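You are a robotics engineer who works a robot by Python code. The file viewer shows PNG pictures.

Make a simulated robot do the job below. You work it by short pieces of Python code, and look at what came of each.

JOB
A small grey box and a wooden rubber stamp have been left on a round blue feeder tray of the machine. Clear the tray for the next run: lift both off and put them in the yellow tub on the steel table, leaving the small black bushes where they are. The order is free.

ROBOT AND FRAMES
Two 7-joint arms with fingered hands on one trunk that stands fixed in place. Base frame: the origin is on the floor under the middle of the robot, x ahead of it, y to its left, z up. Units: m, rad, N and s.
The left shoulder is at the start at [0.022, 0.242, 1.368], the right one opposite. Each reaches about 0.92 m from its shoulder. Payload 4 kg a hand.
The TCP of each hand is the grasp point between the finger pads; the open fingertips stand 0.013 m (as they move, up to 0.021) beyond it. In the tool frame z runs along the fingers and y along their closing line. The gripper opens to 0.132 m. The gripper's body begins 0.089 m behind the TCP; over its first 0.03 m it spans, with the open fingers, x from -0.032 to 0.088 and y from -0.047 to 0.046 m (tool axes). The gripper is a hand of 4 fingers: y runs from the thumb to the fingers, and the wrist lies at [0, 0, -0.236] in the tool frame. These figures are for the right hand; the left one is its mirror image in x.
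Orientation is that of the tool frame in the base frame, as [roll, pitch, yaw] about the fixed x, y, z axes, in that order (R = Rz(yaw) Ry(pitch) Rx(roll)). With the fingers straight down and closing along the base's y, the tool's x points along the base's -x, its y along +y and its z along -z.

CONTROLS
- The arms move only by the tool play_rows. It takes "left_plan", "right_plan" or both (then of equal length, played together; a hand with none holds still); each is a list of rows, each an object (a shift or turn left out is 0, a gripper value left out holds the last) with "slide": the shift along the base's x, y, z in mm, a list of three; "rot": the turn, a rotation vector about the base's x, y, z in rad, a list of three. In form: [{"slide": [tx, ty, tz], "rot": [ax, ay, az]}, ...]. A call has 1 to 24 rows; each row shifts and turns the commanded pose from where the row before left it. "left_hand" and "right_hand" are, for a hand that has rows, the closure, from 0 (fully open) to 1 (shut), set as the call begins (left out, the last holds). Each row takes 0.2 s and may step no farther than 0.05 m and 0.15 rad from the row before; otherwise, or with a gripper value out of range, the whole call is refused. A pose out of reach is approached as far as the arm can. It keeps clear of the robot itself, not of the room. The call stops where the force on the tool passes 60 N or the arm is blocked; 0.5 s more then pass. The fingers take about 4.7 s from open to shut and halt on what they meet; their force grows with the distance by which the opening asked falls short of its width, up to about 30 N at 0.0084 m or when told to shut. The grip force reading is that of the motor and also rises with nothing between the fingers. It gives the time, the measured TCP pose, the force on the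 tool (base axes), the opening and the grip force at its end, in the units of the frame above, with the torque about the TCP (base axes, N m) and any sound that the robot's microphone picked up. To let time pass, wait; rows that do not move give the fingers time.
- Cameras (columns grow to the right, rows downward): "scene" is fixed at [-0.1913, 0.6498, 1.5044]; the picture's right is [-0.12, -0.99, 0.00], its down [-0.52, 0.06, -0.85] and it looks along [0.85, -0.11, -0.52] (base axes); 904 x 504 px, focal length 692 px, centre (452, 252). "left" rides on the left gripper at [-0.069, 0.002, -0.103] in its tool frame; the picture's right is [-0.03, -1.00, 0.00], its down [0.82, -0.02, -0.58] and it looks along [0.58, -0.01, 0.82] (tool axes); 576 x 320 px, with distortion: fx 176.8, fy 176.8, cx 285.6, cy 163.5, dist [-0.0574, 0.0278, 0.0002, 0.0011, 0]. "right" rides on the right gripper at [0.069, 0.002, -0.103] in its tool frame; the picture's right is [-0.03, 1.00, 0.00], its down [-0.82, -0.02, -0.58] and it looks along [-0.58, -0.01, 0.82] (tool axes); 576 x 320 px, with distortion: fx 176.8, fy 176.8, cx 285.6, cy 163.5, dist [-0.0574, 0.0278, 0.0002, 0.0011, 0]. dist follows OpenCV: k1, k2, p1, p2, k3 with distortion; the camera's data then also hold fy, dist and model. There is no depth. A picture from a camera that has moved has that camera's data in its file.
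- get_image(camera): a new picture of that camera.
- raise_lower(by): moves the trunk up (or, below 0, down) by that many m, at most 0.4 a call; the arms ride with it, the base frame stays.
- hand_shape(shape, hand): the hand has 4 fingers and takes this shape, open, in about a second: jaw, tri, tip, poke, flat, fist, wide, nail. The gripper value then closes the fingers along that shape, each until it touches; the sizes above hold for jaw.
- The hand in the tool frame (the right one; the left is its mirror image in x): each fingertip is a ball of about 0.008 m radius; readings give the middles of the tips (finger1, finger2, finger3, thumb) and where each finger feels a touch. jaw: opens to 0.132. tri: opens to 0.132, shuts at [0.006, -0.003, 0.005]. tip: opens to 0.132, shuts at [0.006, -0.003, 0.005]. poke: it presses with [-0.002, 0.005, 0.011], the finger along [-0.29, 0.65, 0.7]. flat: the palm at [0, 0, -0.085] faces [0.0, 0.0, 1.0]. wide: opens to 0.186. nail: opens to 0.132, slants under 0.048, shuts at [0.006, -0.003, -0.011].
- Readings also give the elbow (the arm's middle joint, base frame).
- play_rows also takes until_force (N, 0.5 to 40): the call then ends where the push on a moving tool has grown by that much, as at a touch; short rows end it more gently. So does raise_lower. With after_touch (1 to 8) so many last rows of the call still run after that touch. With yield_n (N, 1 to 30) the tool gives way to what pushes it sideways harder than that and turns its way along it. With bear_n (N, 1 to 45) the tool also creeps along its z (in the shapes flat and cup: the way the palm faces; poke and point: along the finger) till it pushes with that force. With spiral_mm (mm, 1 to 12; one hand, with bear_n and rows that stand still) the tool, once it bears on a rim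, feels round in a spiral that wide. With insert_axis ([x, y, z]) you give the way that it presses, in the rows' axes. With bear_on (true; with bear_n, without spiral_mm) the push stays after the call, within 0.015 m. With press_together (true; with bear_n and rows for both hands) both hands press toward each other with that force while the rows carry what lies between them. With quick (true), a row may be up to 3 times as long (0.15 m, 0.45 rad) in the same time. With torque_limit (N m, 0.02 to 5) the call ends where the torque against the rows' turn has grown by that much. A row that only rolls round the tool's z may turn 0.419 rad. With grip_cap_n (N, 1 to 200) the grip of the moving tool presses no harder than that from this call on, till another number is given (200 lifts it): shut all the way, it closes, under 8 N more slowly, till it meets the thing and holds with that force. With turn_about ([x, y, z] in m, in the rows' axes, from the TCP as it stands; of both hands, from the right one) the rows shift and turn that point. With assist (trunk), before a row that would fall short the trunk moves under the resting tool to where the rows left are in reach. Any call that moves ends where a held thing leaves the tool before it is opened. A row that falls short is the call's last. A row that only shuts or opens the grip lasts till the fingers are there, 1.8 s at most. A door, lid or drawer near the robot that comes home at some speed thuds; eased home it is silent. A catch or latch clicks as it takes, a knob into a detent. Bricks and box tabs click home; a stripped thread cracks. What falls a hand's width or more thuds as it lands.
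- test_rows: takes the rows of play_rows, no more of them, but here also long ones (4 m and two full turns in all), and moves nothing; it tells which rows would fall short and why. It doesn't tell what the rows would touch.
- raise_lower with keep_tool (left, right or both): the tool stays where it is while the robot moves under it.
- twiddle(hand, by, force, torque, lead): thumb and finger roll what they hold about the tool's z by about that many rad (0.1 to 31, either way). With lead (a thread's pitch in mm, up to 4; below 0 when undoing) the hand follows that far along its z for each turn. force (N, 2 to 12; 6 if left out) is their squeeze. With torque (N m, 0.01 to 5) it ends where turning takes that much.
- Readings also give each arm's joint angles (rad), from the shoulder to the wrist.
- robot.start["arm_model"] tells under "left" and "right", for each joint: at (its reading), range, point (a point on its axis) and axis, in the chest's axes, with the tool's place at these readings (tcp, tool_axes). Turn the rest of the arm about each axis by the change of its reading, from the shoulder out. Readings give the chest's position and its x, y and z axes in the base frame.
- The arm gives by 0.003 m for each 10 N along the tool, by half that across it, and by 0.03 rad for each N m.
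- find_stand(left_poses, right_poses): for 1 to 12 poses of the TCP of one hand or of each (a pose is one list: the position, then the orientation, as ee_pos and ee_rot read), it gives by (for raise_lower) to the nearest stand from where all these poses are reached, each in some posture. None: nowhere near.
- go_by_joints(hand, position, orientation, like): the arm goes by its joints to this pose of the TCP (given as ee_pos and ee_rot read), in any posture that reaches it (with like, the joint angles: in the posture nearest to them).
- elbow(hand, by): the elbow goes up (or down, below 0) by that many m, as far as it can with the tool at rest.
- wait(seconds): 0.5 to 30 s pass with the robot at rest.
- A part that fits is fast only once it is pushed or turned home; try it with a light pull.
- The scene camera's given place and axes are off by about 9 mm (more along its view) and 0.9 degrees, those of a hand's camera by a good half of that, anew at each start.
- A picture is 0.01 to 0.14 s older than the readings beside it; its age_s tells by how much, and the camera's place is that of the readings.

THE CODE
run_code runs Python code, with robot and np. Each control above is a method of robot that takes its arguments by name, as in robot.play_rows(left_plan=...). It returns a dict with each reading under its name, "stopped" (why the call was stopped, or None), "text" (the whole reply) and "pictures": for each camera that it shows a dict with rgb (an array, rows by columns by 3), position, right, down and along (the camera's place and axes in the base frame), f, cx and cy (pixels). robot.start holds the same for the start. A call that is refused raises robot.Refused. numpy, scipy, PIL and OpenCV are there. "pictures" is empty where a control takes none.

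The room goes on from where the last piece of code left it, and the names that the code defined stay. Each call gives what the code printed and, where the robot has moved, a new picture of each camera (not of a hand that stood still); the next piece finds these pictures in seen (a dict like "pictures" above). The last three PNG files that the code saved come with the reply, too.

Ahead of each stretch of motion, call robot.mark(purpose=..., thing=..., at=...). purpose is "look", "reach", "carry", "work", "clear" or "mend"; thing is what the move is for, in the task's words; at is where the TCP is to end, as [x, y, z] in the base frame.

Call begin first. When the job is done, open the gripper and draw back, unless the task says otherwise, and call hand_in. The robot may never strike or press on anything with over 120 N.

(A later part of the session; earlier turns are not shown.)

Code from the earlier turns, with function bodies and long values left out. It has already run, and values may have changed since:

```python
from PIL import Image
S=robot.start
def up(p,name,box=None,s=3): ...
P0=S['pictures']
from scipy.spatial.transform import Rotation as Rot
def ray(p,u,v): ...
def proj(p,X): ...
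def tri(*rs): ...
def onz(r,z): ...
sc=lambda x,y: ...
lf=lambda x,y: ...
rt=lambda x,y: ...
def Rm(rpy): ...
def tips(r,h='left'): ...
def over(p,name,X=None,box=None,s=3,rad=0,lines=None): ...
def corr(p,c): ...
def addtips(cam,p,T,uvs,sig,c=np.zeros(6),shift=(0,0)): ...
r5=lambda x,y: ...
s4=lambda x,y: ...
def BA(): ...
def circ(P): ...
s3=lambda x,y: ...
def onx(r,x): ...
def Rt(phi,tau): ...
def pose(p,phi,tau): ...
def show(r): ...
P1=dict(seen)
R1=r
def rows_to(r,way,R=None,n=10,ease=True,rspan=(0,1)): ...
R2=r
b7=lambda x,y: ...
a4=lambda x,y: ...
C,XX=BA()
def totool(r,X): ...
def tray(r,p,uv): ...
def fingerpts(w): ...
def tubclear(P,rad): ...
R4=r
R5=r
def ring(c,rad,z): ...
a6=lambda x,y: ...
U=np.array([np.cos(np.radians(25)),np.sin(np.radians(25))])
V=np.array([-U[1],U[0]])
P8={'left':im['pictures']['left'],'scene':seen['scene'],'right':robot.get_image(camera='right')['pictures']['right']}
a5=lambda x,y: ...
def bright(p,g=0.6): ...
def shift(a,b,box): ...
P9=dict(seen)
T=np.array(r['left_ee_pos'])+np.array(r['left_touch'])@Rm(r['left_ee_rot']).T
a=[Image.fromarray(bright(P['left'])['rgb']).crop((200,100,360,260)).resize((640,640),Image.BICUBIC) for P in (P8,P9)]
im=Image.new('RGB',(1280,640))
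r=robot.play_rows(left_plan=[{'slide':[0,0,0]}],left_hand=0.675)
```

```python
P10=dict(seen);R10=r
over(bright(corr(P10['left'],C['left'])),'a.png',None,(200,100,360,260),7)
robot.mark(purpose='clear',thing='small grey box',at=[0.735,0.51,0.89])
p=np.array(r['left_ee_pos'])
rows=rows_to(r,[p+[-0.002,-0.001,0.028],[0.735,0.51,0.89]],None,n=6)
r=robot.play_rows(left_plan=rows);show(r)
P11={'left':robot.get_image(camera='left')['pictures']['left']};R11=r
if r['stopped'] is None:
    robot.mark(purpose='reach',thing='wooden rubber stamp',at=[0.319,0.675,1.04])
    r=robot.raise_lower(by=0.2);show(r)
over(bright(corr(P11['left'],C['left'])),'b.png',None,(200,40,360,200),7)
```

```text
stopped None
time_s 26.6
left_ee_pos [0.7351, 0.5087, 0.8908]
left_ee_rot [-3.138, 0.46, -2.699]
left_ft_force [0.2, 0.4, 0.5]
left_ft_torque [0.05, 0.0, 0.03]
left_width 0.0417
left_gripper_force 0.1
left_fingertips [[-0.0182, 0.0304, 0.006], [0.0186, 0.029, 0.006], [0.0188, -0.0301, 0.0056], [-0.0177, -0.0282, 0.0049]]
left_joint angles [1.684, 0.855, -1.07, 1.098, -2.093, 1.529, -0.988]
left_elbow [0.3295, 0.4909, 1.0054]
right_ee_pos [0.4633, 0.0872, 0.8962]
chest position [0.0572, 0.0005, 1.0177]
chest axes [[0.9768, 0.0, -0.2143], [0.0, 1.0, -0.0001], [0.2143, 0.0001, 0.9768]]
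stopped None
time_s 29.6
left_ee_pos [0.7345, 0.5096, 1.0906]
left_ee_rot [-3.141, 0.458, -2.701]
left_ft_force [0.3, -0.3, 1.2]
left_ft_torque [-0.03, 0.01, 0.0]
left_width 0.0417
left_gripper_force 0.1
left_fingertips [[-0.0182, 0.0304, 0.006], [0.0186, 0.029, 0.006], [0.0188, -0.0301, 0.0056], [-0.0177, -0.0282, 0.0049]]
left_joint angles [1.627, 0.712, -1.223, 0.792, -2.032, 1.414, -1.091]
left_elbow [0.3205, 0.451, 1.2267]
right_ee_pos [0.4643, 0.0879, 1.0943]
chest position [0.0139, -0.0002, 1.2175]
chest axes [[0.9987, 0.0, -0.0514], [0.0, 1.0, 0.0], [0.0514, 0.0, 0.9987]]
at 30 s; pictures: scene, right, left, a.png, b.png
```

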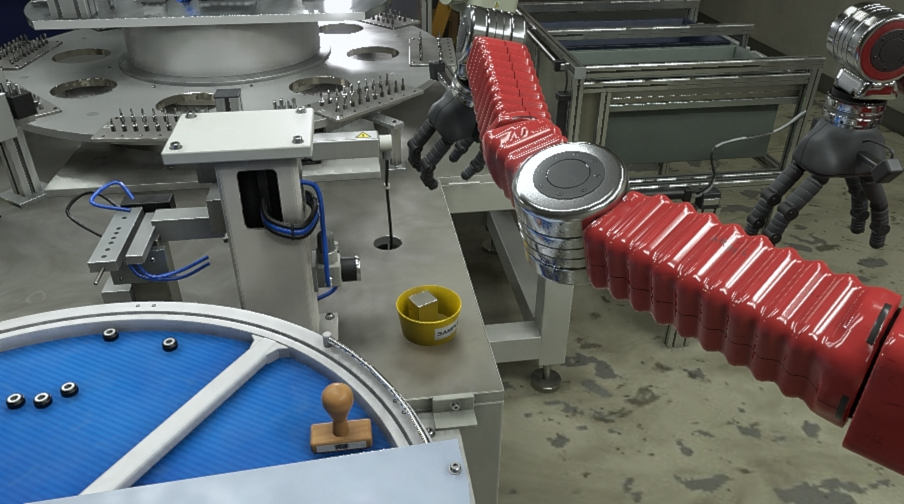

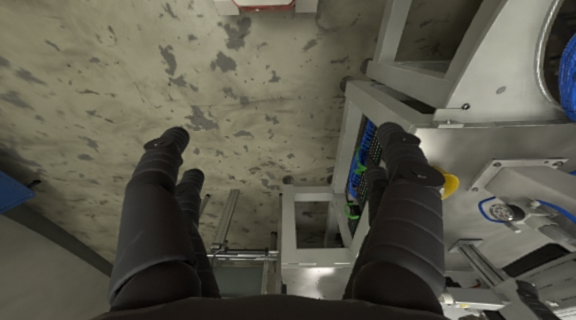

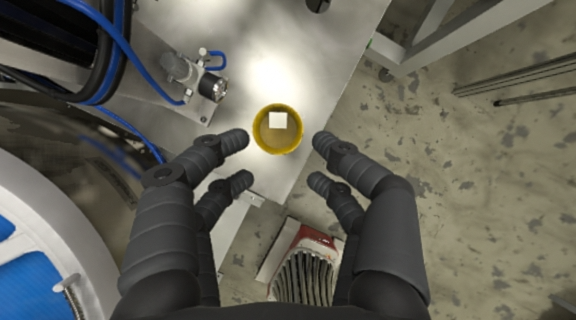

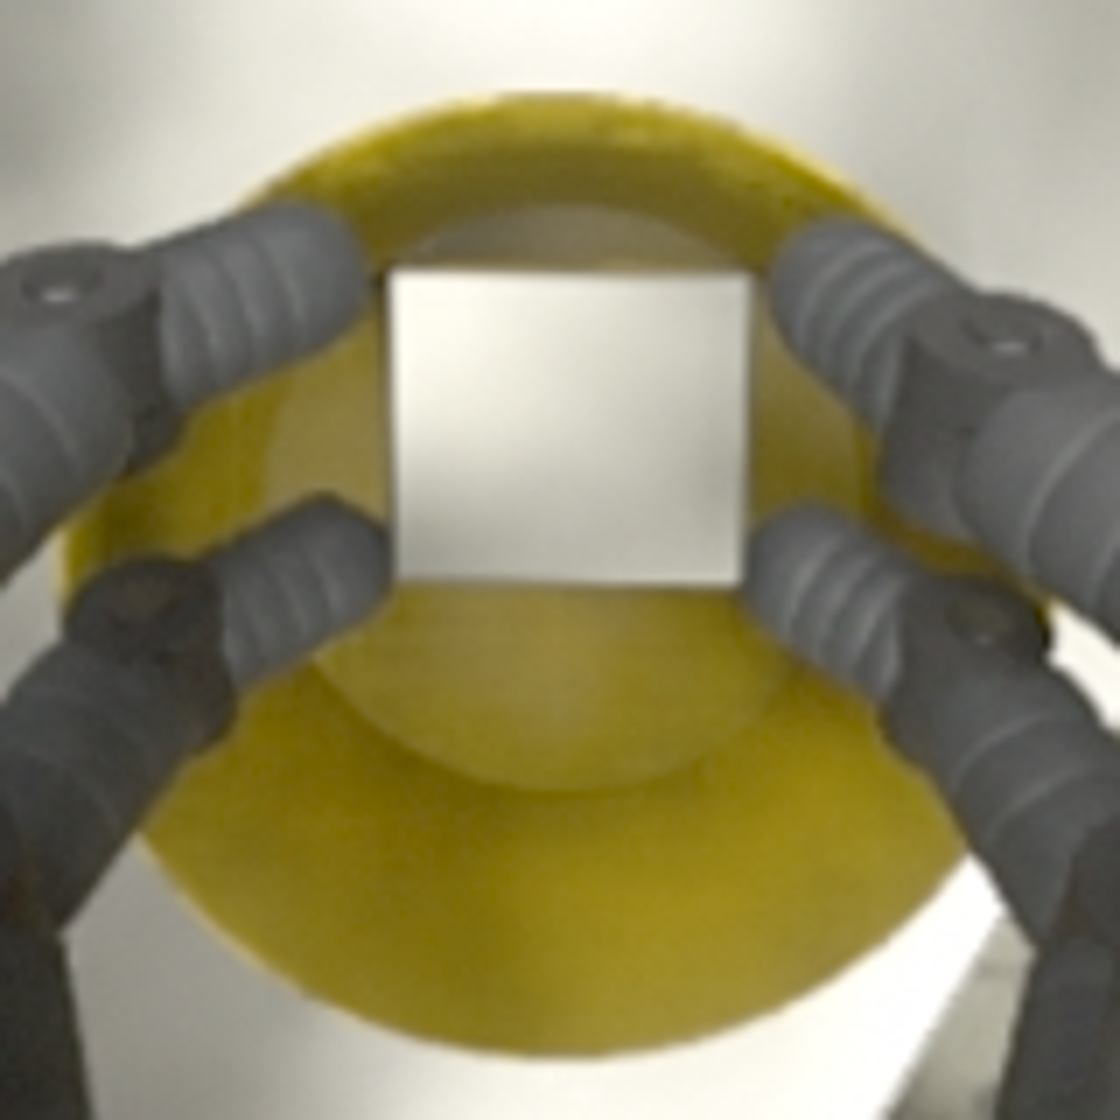

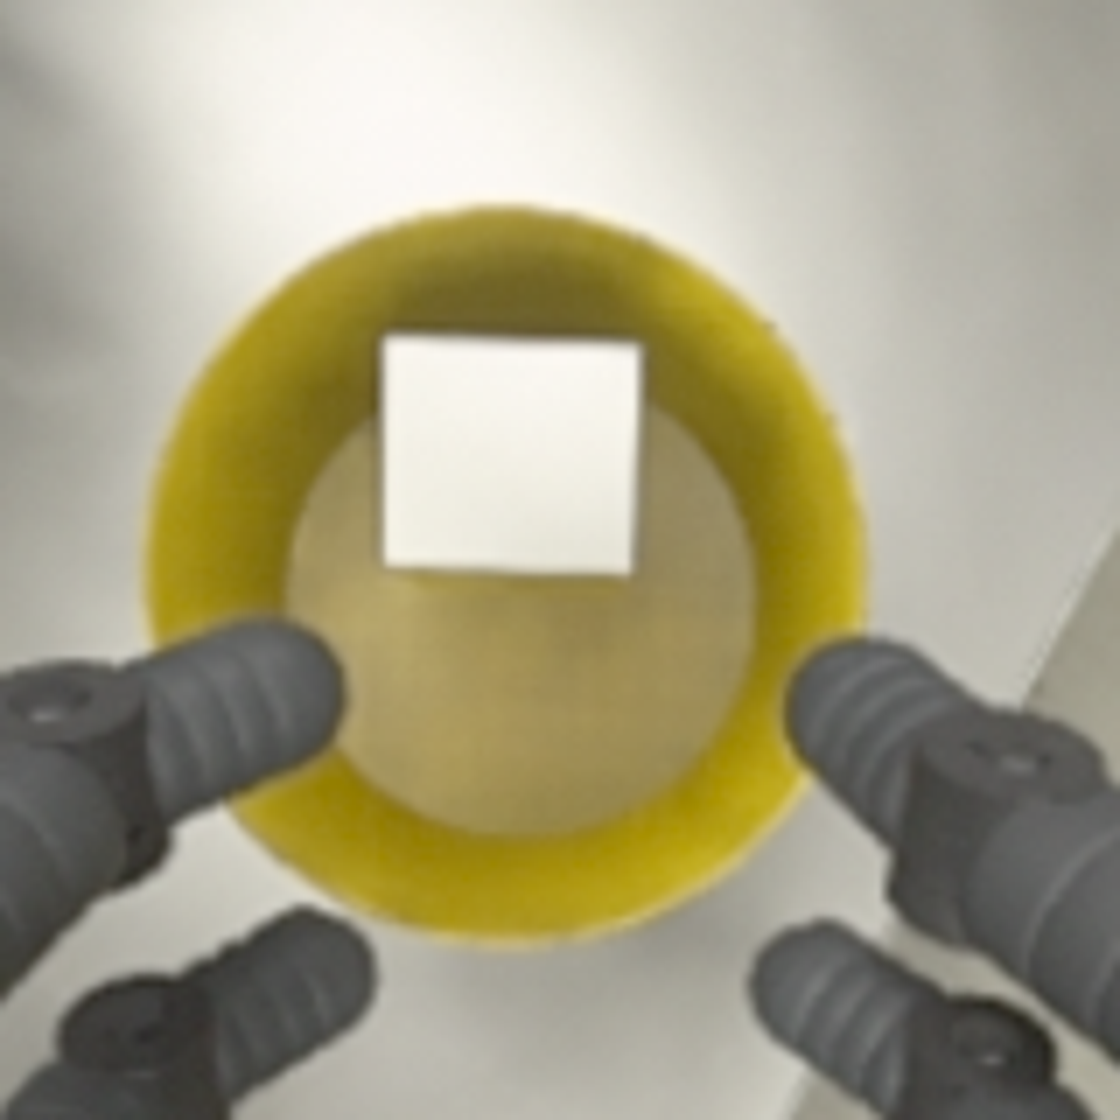

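```python
P12=dict(seen);R12=r
p10=corr(P10['left'],C['left']);p11=corr(P11['left'],C['left'])
A7=lambda x,y:(200+x/7,100+y/7);B7=lambda x,y:(200+x/7,40+y/7)
for a,b in zip([(387,270),(755,274),(746,588),(394,582)],[(381,335),(644,342),(633,578),(384,569)]):
    print(tri(ray(p10,*A7(*a)),ray(p11,*B7(*b))))
for z in (0.818,0.821):
    Q=np.array([onz(ray(p11,*B7(*b)),z) for b in [(381,335),(644,342),(633,578),(384,569)]]);print(z,Q.mean(0),np.linalg.norm(np.diff(np.vstack([Q,Q[:1]]),axis=0),axis=1))
print(circ([onz(ray(p11,*B7(*b)),0.823) for b in [(143,575),(505,204),(869,580),(505,946),(250,315),(765,320),(260,847),(750,850)]]))
tcf,rf=circ([onz(ray(p11,*B7(*b)),0.771) for b in [(285,600),(757,600),(522,838),(370,420),(670,415),(360,772),(690,765)]]);print(tcf,rf)
print(np.c_[(Q[:,:2]-tcf)@U,(Q[:,:2]-tcf)@V])
M=S['arm_model']['left']
def FK(q,rr):
    Rr=np.eye(3);t=np.zeros(3);ax=[];pt=[]
    for i in range(7):
        a=np.array(M['axis'][i]);a=a/np.linalg.norm(a);p=np.array(M['point'][i])
        ax.append(Rr@a);pt.append(Rr@p+t)
        Ri=Rot.from_rotvec(a*(q[i]-M['at'][i])).as_matrix();t=t+Rr@(p-Ri@p);Rr=Rr@Ri
    A=np.array(rr['chest axes']).T;c=np.array(rr['chest position'])
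    return c+A@(Rr@np.array(M['tcp'])+t),np.array(pt)@A.T+c,np.array(ax)@A.T
def sim(rr,rows):
    q=np.array(rr['left_joint angles']);E=[]
    for w in rows:
        for k in range(5):
            x,pt,ax=FK(q,rr);J=np.vstack([np.cross(ax,x-pt).T,ax.T])
            q=q+np.linalg.pinv(J)@np.r_[np.array(w['slide'])/5000,np.array(w['rot'])/5]
        E.append(FK(q,rr)[1][3])
    return q.round(3),np.array(E).round(3)
q,E=sim(R1,rows_to(R1,[[0.385,0.64,1.118],[0.398,0.741,1.085]],Rt(-14,35),n=12));print(q,E[-1],R2['left_joint angles'],R2['left_elbow'])
p=np.array(R4['left_ee_pos'])
q,E=sim(R4,rows_to(R4,[p+[0.002,-0.001,0.05],p+[0.035,-0.03,0.085],[0.58,0.575,1.098],[0.74,0.505,1.085]],Rt(25,26.3),n=18,rspan=(0.15,1)));print(q,E[-1],R5['left_joint angles'],R5['left_elbow'])
Rs=Rt(0.4,20);gs=XX['knob']-0.005*Rs[:,2]
rows=rows_to(r,[[0.52,0.59,1.125],[0.36,0.66,1.12],gs+[0,0,0.052]],Rs,n=14)
q,E=sim(r,rows);print(q,E,max(np.linalg.norm(a['slide']) for a in rows))
print(robot.test_rows(left_plan=rows+[{'slide':[0,0,-52]}])['text'])
print('panel',tri(ray(corr(P0['left'],C['left']),227,234),ray(corr(P1['left'],C['left']),219,266)),tri(ray(corr(P0['left'],C['left']),290,235),ray(corr(P1['left'],C['left']),292,268)))
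```

```text
(array([0.78615815, 0.56555136, 0.82355856]), [0.0001, 0.0001])
(array([0.80327491, 0.53046682, 0.82163071]), [0.0001, 0.0001])
(array([0.77187123, 0.51575393, 0.82245987]), [0.0005, 0.0005])
(array([0.75569731, 0.55052383, 0.82312725]), [0.0001, 0.0001])
0.818 [0.77974021 0.54119988 0.818     ] [0.04003473 0.03545148 0.03880274 0.03498027]
0.821 [0.77937828 0.54085174 0.821     ] [0.03942529 0.03491182 0.03821206 0.03444777]
(array([0.7613, 0.5325]), np.float64(0.0554))
[0.7614 0.5324] 0.0455
[[ 0.03707933  0.01985783]
 [ 0.03732616 -0.01956669]
 [ 0.00241711 -0.01912741]
 [ 0.00264025  0.01908399]]
[ 0.962  1.833 -0.965  1.282 -0.975  1.138 -2.404] [-0.01   0.591  1.272] [0.953, 1.827, -0.948, 1.276, -0.976, 1.152, -2.4] [-0.0048, 0.5918, 1.2713]
[ 1.495  0.633 -0.836  0.789 -2.341  1.519 -1.159] [0.332 0.434 1.199] [1.504, 0.628, -0.855, 0.756, -2.313, 1.499, -1.175] [0.3321, 0.4302, 1.2024]
[ 1.545  1.953 -1.252  1.751 -1.437  1.463 -1.749] [[ 0.305  0.47   1.228]
 [ 0.285  0.492  1.225]
 [ 0.26   0.515  1.224]
 [ 0.231  0.537  1.223]
 [ 0.198  0.556  1.223]
 [ 0.162  0.573  1.224]
 [ 0.124  0.585  1.225]
 [ 0.085  0.593  1.227]
 [ 0.046  0.597  1.23 ]
 [ 0.012  0.596  1.233]
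 [-0.016  0.593  1.235]
 [-0.039  0.589  1.236]
 [-0.058  0.585  1.236]
 [-0.071  0.581  1.236]] 42.87607294202061
every row is in reach
left fingertips at the last pose, as now bent (base frame): [[0.338, 0.705, 1.04], [0.304, 0.704, 1.028], [0.305, 0.645, 1.028], [0.338, 0.646, 1.041]]
panel (array([-0.35001174,  0.74101437,  0.87437933]), [0.0019, 0.0019]) (array([-0.32348508,  0.43480469,  0.88925172]), [0.0018, 0.0018])
at 30 s; pictures: scene
```

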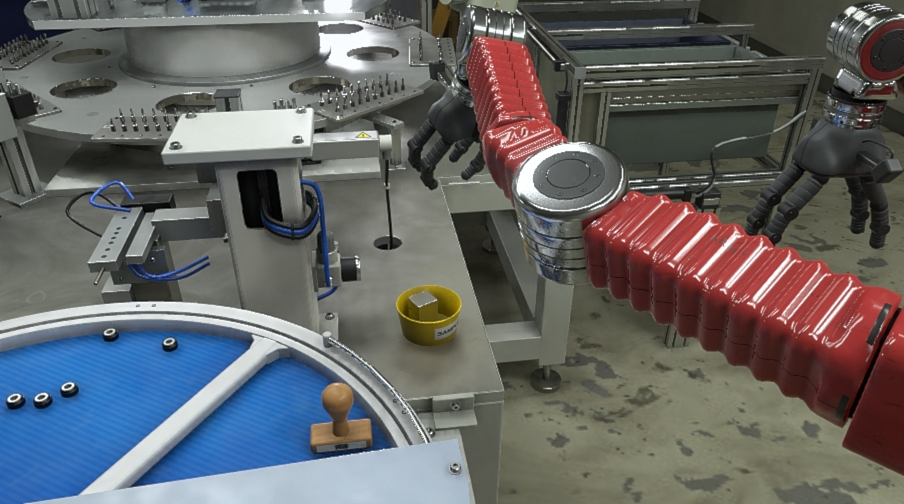

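```python
Rs=Rt(0.4,22);gs=XX['knob']-0.005*Rs[:,2]
robot.mark(purpose='reach',thing='wooden rubber stamp',at=gs.tolist())
rows=rows_to(r,[[0.52,0.595,1.115],[0.36,0.66,1.108],gs+[0,0,0.042]],Rs,n=15)
r=robot.play_rows(left_plan=rows);show(r);print(gs)
```

```text
stopped None
time_s 33.1
left_ee_pos [0.3187, 0.6746, 1.0815]
left_ee_rot [3.141, 0.389, -3.134]
left_ft_force [0.2, -0.2, -0.4]
left_ft_torque [0.0, 0.02, -0.01]
left_width 0.0417
left_gripper_force 0.1
left_fingertips [[-0.0182, 0.0304, 0.006], [0.0186, 0.029, 0.006], [0.0188, -0.0301, 0.0056], [-0.0177, -0.0282, 0.0049]]
left_joint angles [1.501, 1.983, -1.269, 1.761, -1.412, 1.367, -1.772]
left_elbow [-0.081, 0.5795, 1.2409]
right_ee_pos [0.4624, 0.0872, 1.0958]
chest position [0.0141, 0.0008, 1.2179]
chest axes [[0.9987, 0.0, -0.0505], [0.0, 1.0, -0.0001], [0.0505, 0.0001, 0.9987]]
[0.31895916 0.67506006 1.03983705]
at 33 s; pictures: scene, left
```

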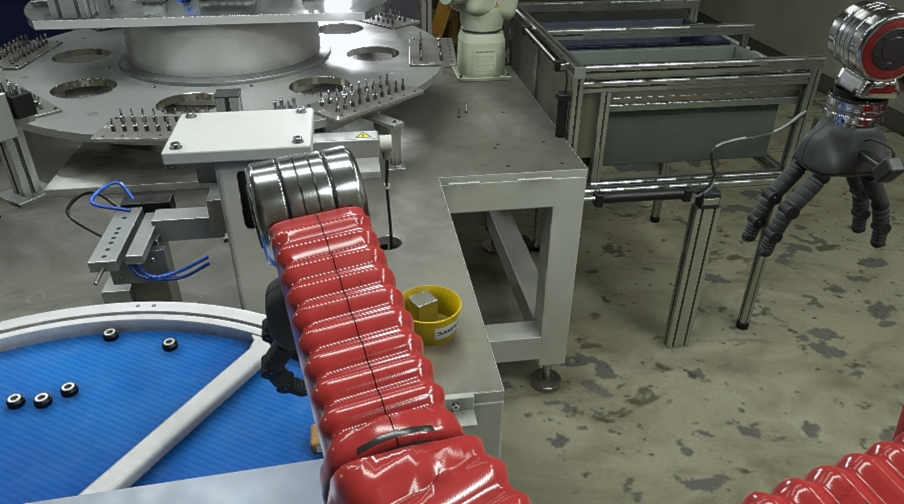

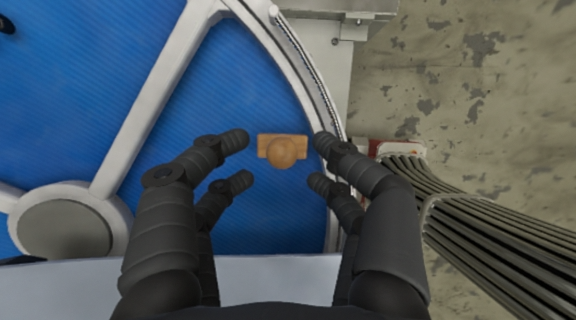

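```python
P13=dict(seen);R13=r
SB=np.array([XX[k] for k in ('st FL','st FR','st NR','st NL','st FL')])
over(corr(P13['left'],C['left']),'a.png',XX['knob'],(200,100,360,240),7,0.0155,lines=[SB])
```

```text
at 33 s; pictures: a.png
```

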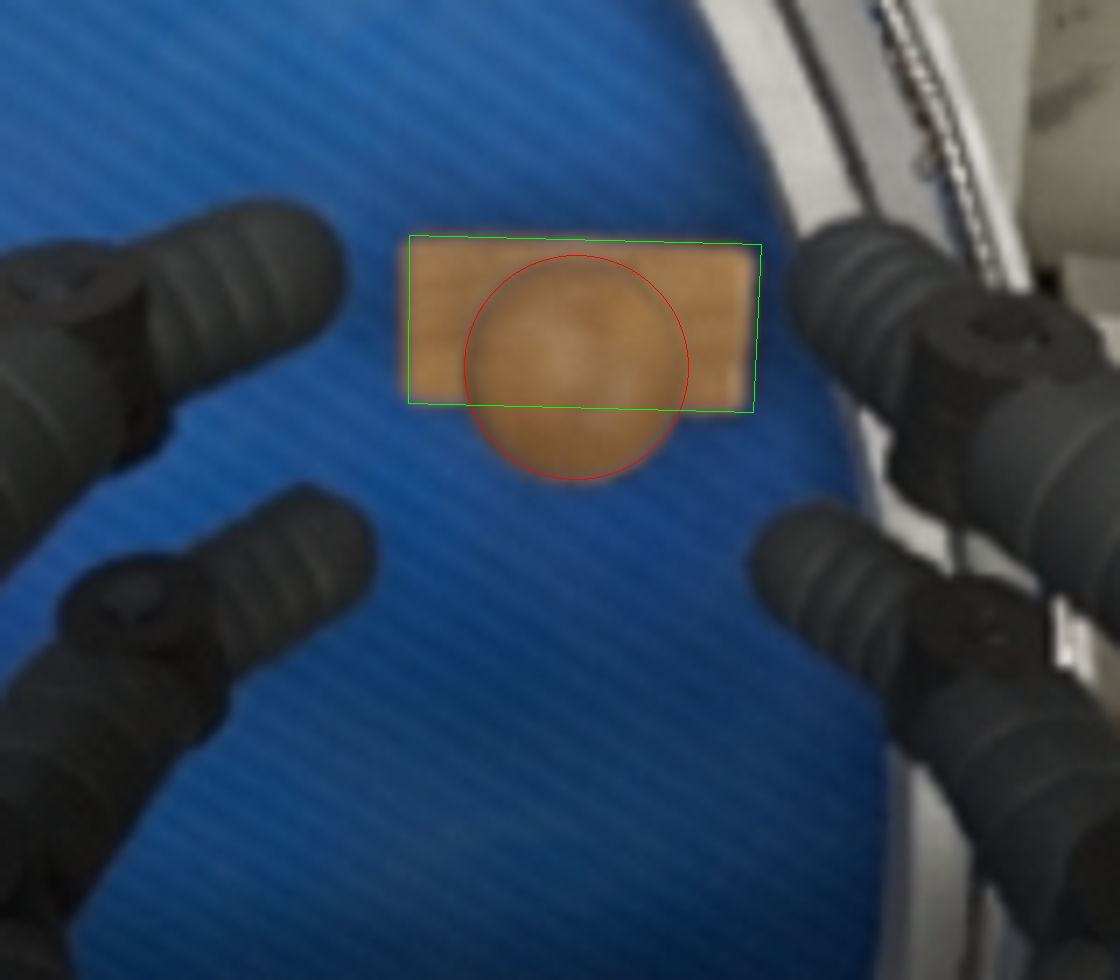

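```python
kn=np.array([0.3203,0.6753,1.0352]);gs=kn-0.004*Rs[:,2]
r=robot.play_rows(left_plan=rows_to(r,[gs],None,n=5));print(r['stopped'],tips(r).mean(0)-kn,r.get('left_touch'))
if r['stopped'] is None and np.linalg.norm(tips(r).mean(0)-kn)<0.004:
    r=robot.play_rows(left_plan=[{'slide':[0,0,0]}],left_hand=1.0,grip_cap_n=10);show(r)
```

```text
None [ 0.00068415  0.00059189 -0.00134682] None
stopped None
time_s 36.4
left_ee_pos [0.3189, 0.6757, 1.0393]
left_ee_rot [3.139, 0.387, -3.136]
left_ft_force [-0.6, -0.3, -0.6]
left_ft_torque [0.0, -0.01, -0.02]
left_width 0.0051
left_gripper_force 9.9
left_fingertips [[-0.0181, 0.0081, 0.0047], [0.0184, 0.0064, 0.004], [0.0186, -0.0089, 0.0046], [-0.0191, -0.009, 0.0039]]
left_joint angles [1.503, 1.997, -1.384, 1.782, -1.429, 1.255, -1.78]
left_elbow [-0.0837, 0.5753, 1.238]
right_ee_pos [0.4625, 0.0873, 1.0958]
chest position [0.0133, 0.0, 1.2172]
chest axes [[0.9987, 0.0, -0.0512], [0.0, 1.0, -0.0001], [0.0512, 0.0001, 0.9987]]
left_touch [[-0.0138, 0.0064, 0.0042], [0.0145, 0.0038, 0.004], [0.0139, -0.0081, 0.0047], [-0.0136, -0.0062, 0.0048]]
at 36 s; pictures: scene, left
```

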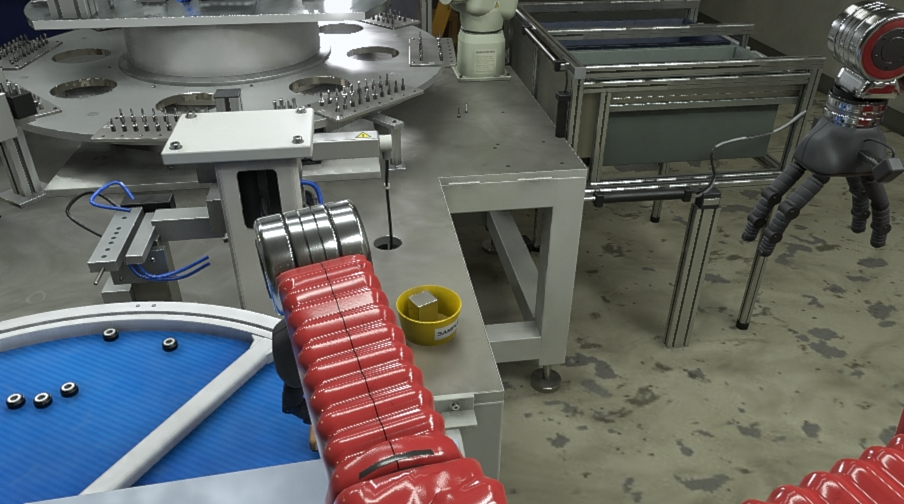

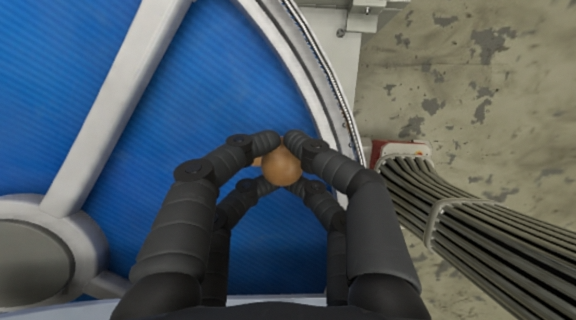

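```python
P14=dict(seen);R14=r
robot.mark(purpose='carry',thing='wooden rubber stamp',at=[0.747,0.526,0.839])
r=robot.play_rows(left_plan=[{'slide':[0,0,z]} for z in (6,12,16,14)]);show(r)
P15={'left':robot.get_image(camera='left')['pictures']['left']};R15=r
a=[Image.fromarray(bright(P['left'])['rgb']).crop((230,110,330,210)).resize((600,600),Image.BICUBIC) for P in (P14,P15)]
im=Image.new('RGB',(1200,600));im.paste(a[0],(0,0));im.paste(a[1],(600,0));im.save('a.png')
p=np.array(r['left_ee_pos'])
rows=rows_to(r,[p+[0.03,-0.012,0.025],[0.53,0.575,1.122],[0.728,0.512,1.108]],Rt(25.4,22.2),n=16)
q,E=sim(r,rows);print(q,E[-1],E[:,2].min(),max(np.linalg.norm(a['slide']) for a in rows));print(robot.test_rows(left_plan=rows)['text'])
```

```text
stopped None
time_s 37.5
left_ee_pos [0.3185, 0.6763, 1.0875]
left_ee_rot [3.139, 0.387, -3.136]
left_ft_force [0.7, -0.4, -0.7]
left_ft_torque [-0.02, 0.03, 0.03]
left_width 0.0051
left_gripper_force 10.2
left_fingertips [[-0.0181, 0.0081, 0.0047], [0.0184, 0.0064, 0.004], [0.0186, -0.0089, 0.0046], [-0.0191, -0.009, 0.0039]]
left_joint angles [1.496, 1.976, -1.244, 1.752, -1.408, 1.386, -1.77]
left_elbow [-0.0774, 0.5819, 1.2422]
right_ee_pos [0.4625, 0.0873, 1.0958]
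chest position [0.0133, 0.0001, 1.2172]
chest axes [[0.9987, 0.0, -0.0512], [0.0, 1.0, -0.0001], [0.0512, 0.0001, 0.9987]]
left_touch [[-0.0141, 0.0049, 0.0037], [0.0137, 0.0032, 0.0043], [0.0139, -0.007, 0.0051], [-0.0153, -0.0061, 0.0051]]
[ 1.669  0.654 -1.172  0.68  -2.052  1.508 -1.159] [0.329 0.435 1.244] 1.219 37.65083024926269
every row is in reach
left fingertips at the last pose, as now bent (base frame): [[0.742, 0.527, 1.111], [0.712, 0.512, 1.097], [0.719, 0.497, 1.096], [0.75, 0.512, 1.111]]
at 38 s; pictures: scene, left, a.png
```

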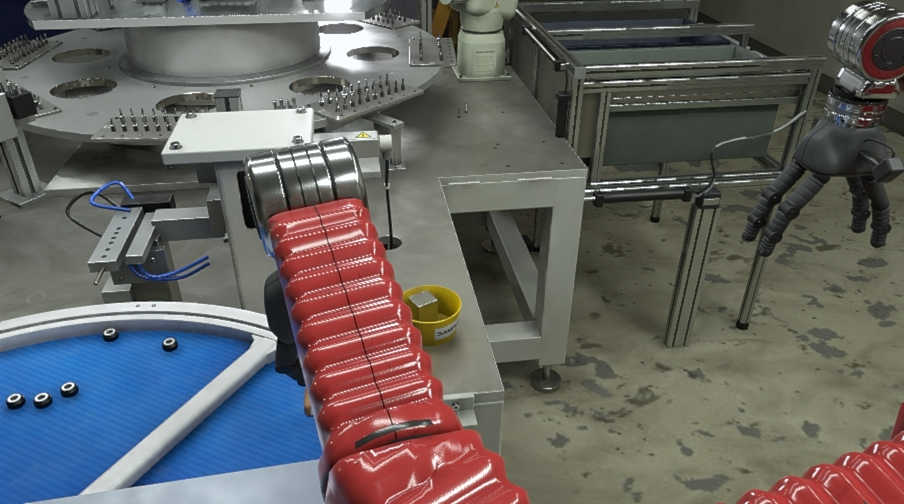

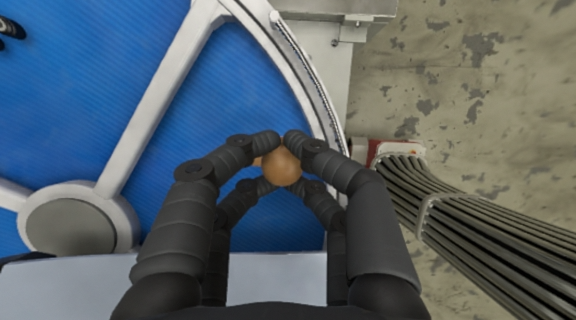

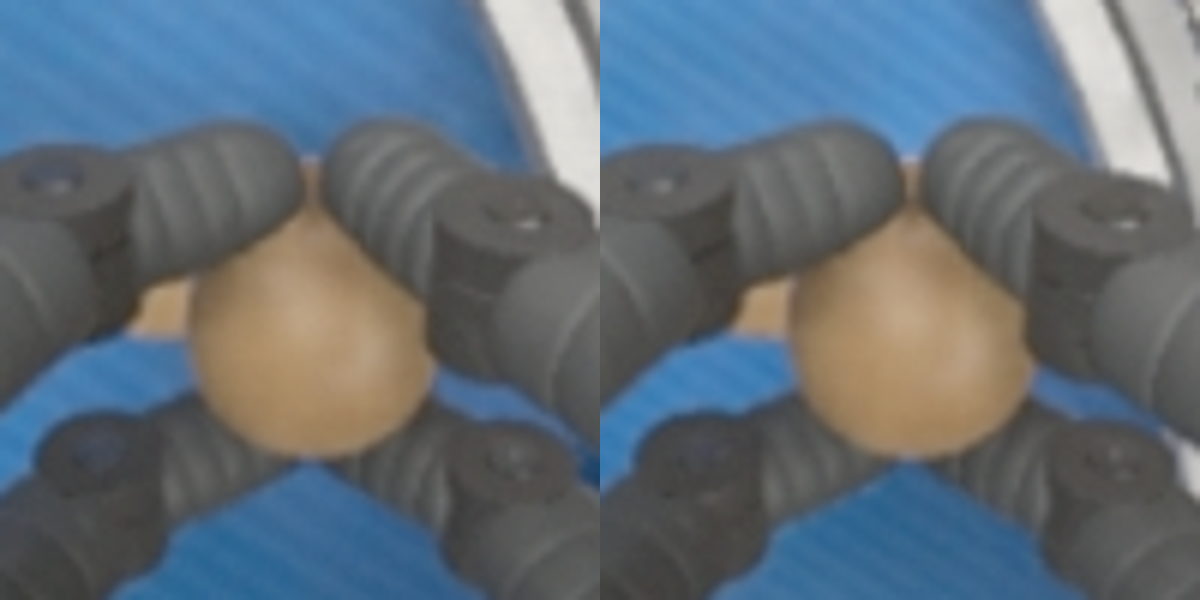

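```python
r=robot.play_rows(left_plan=rows);print(r['stopped'],r['left_ee_pos'],r['left_elbow'],r.get('left_touch'))
if r['stopped'] is None and len(r.get('left_touch') or [])>=3 and r['left_elbow'][1]<0.455:
    r=robot.raise_lower(by=-0.2);show(r)
```

```text
None [0.7289, 0.5118, 1.1081] [0.3347, 0.4282, 1.247] [[-0.0139, 0.0058, 0.0046], [0.0137, 0.0047, 0.0038], [0.0136, -0.0062, 0.0047], [-0.0146, -0.0062, 0.0041]]
stopped None
time_s 44.3
left_ee_pos [0.7289, 0.5106, 0.9094]
left_ee_rot [-3.134, 0.384, -2.699]
left_ft_force [-0.1, 0.5, -0.2]
left_ft_torque [0.0, -0.03, 0.02]
left_width 0.0051
left_gripper_force 10.2
left_fingertips [[-0.0181, 0.0081, 0.0047], [0.0184, 0.0064, 0.004], [0.0186, -0.0089, 0.0046], [-0.0191, -0.009, 0.0039]]
left_joint angles [1.81, 0.831, -1.213, 0.988, -1.969, 1.56, -1.035]
left_elbow [0.3355, 0.4849, 1.0323]
right_ee_pos [0.4631, 0.0889, 0.8967]
chest position [0.0575, -0.0002, 1.0174]
chest axes [[0.9769, 0.0, -0.2139], [0.0, 1.0, -0.0002], [0.2139, 0.0002, 0.9769]]
left_touch [[-0.0137, 0.006, 0.0043], [0.0144, 0.0038, 0.0045], [0.014, -0.0069, 0.0054], [-0.015, -0.0057, 0.004]]
at 44 s; pictures: scene, right, left
```

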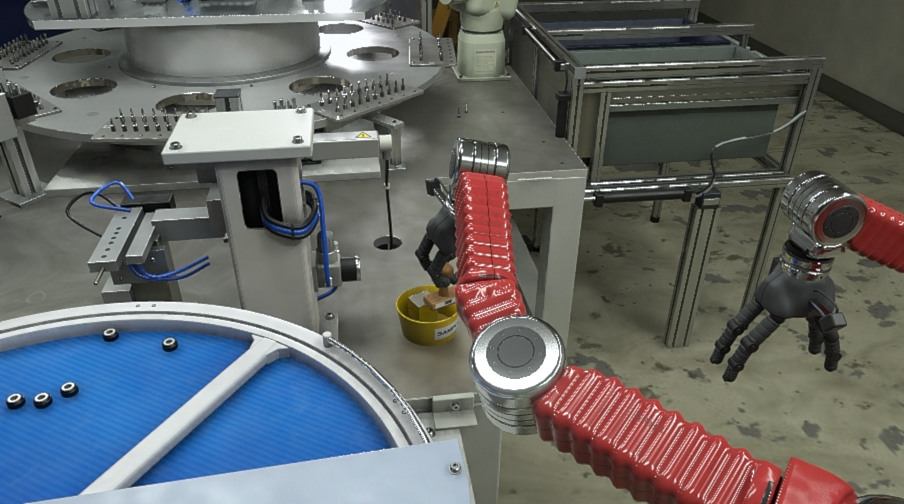

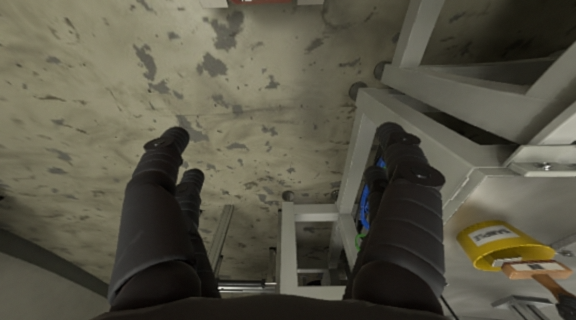

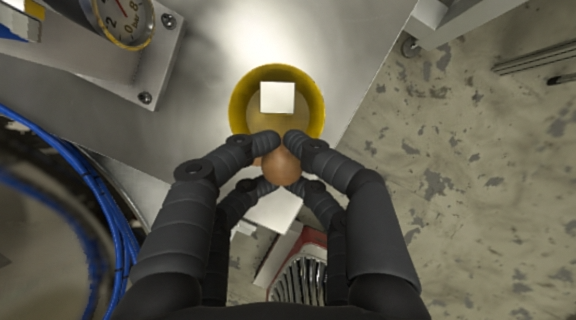

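```python
P16=dict(seen);R16=r
SBt=totool(R14,np.c_[SB[:,:2]+[-0.0003,0.001],np.full(5,0.989)]);SBb=totool(R14,np.c_[SB[:,:2]+[-0.0003,0.001],np.full(5,0.974)])
def fromtool(r,X): return np.array(r['left_ee_pos'])+X@Rm(r['left_ee_rot']).T
tc=np.array([0.7613,0.5324])
def views(P,r):
    L=[fromtool(r,SBt),fromtool(r,SBb),ring(tc,0.0554,0.823),np.vstack([Q,Q[:1]])]
    over(bright(corr(P['left'],C['left']),0.8),'a.png',None,(200,50,360,220),6,lines=L)
    over(bright(corr(P['scene'],C['scene']),0.8),'b.png',None,(380,240,490,350),9,lines=L)
    over(bright(corr(P['right'],C['right']),0.8),'c.png',None,(440,200,576,320),8,lines=L)
views(P16,r)
D=fromtool(r,SBb);print(np.c_[(D[:,:2]-tc)@U,(D[:,:2]-tc)@V,D[:,2]].round(4))
```

```text
[[-0.0229  0.0233  0.8438]
 [-0.0227 -0.0378  0.8443]
 [-0.0519 -0.0377  0.8444]
 [-0.0521  0.0233  0.8439]
 [-0.0229  0.0233  0.8438]]
at 44 s; pictures: a.png, b.png, c.png
```

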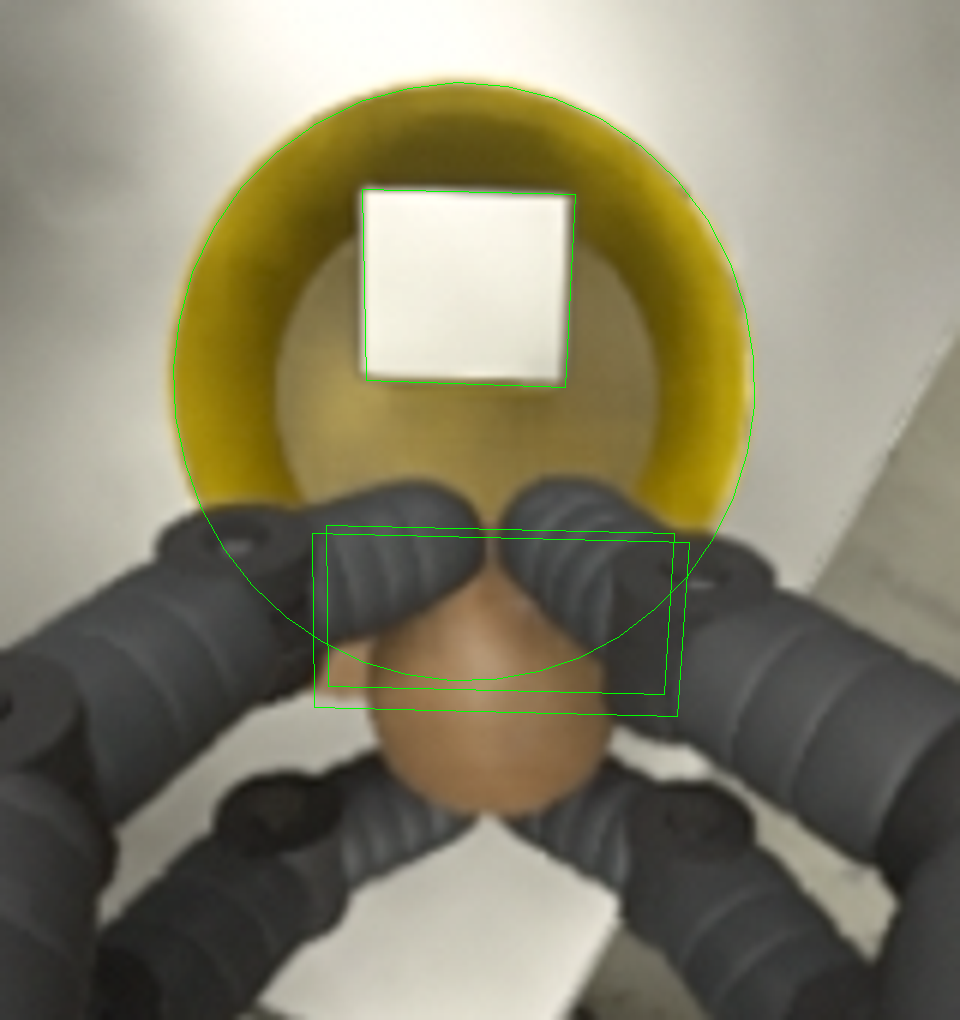

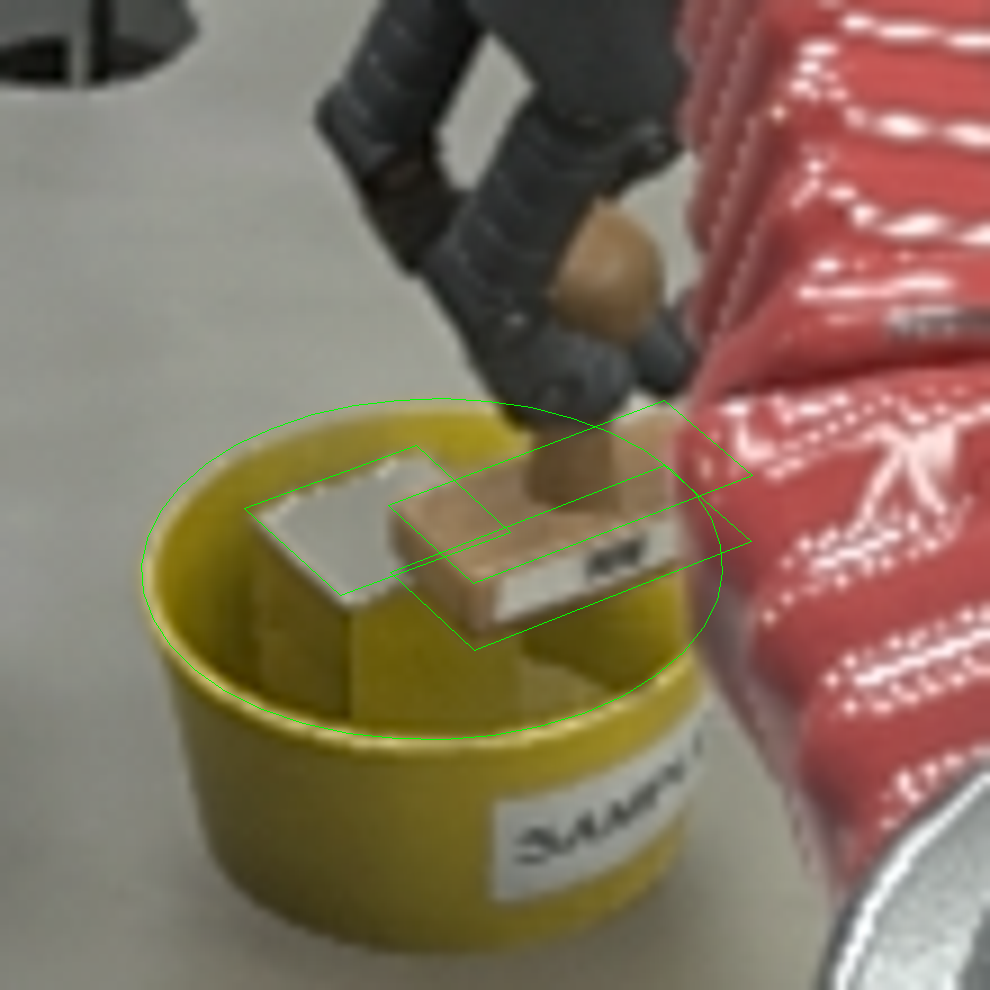

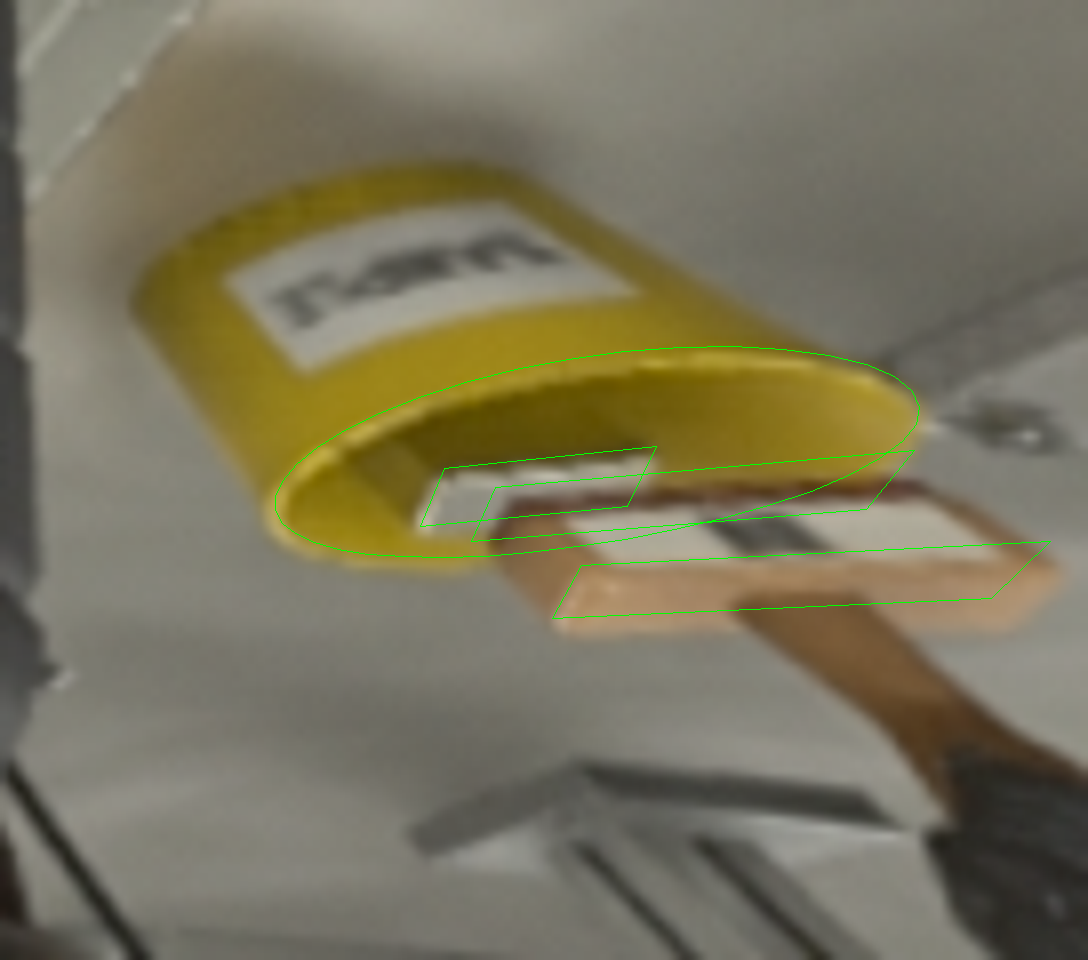

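```python
p=np.array(r['left_ee_pos']);g1=p[:2]+0.019*U+0.0076*V
robot.mark(purpose='carry',thing='wooden rubber stamp',at=[*(g1+0.0035*U).tolist(),0.839])
rows=rows_to(r,[[*(g1-0.005*U-0.002*V),0.905],[*g1,0.893],[*(g1+0.002*U),0.862]],None,n=8)
r=robot.play_rows(left_plan=rows);show(r)
P17=dict(seen);P17['left']=robot.get_image(camera='left')['pictures']['left'];P17['right']=robot.get_image(camera='right')['pictures']['right'];P17['scene']=robot.get_image(camera='scene')['pictures']['scene']
views(P17,r)
D=fromtool(r,SBb);print(np.c_[(D[:,:2]-tc)@U,(D[:,:2]-tc)@V,D[:,2]].round(4))
```

```text
stopped None
time_s 46.2
left_ee_pos [0.744, 0.5269, 0.8594]
left_ee_rot [-3.137, 0.384, -2.699]
left_ft_force [0.0, 0.1, -1.1]
left_ft_torque [-0.01, 0.04, 0.01]
left_width 0.0051
left_gripper_force 9.6
left_fingertips [[-0.0181, 0.0081, 0.0047], [0.0184, 0.0064, 0.004], [0.0186, -0.0089, 0.0046], [-0.0191, -0.009, 0.0039]]
left_joint angles [1.747, 0.798, -1.222, 0.876, -1.974, 1.454, -1.093]
left_elbow [0.3423, 0.4775, 1.013]
right_ee_pos [0.4627, 0.0875, 0.8949]
chest position [0.0576, -0.0003, 1.0172]
chest axes [[0.9768, 0.0, -0.2141], [0.0, 1.0, -0.0001], [0.2141, 0.0001, 0.9768]]
left_touch [[-0.0138, 0.0058, 0.0047], [0.0138, 0.0041, 0.004], [0.0141, -0.0073, 0.0053], [-0.015, -0.0059, 0.0041]]
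[[-0.0024  0.0319  0.7939]
 [-0.002  -0.0292  0.7943]
 [-0.0313 -0.0292  0.7943]
 [-0.0315  0.0318  0.7939]
 [-0.0024  0.0319  0.7939]]
at 46 s; pictures: scene, left, a.png, b.png, c.png
```

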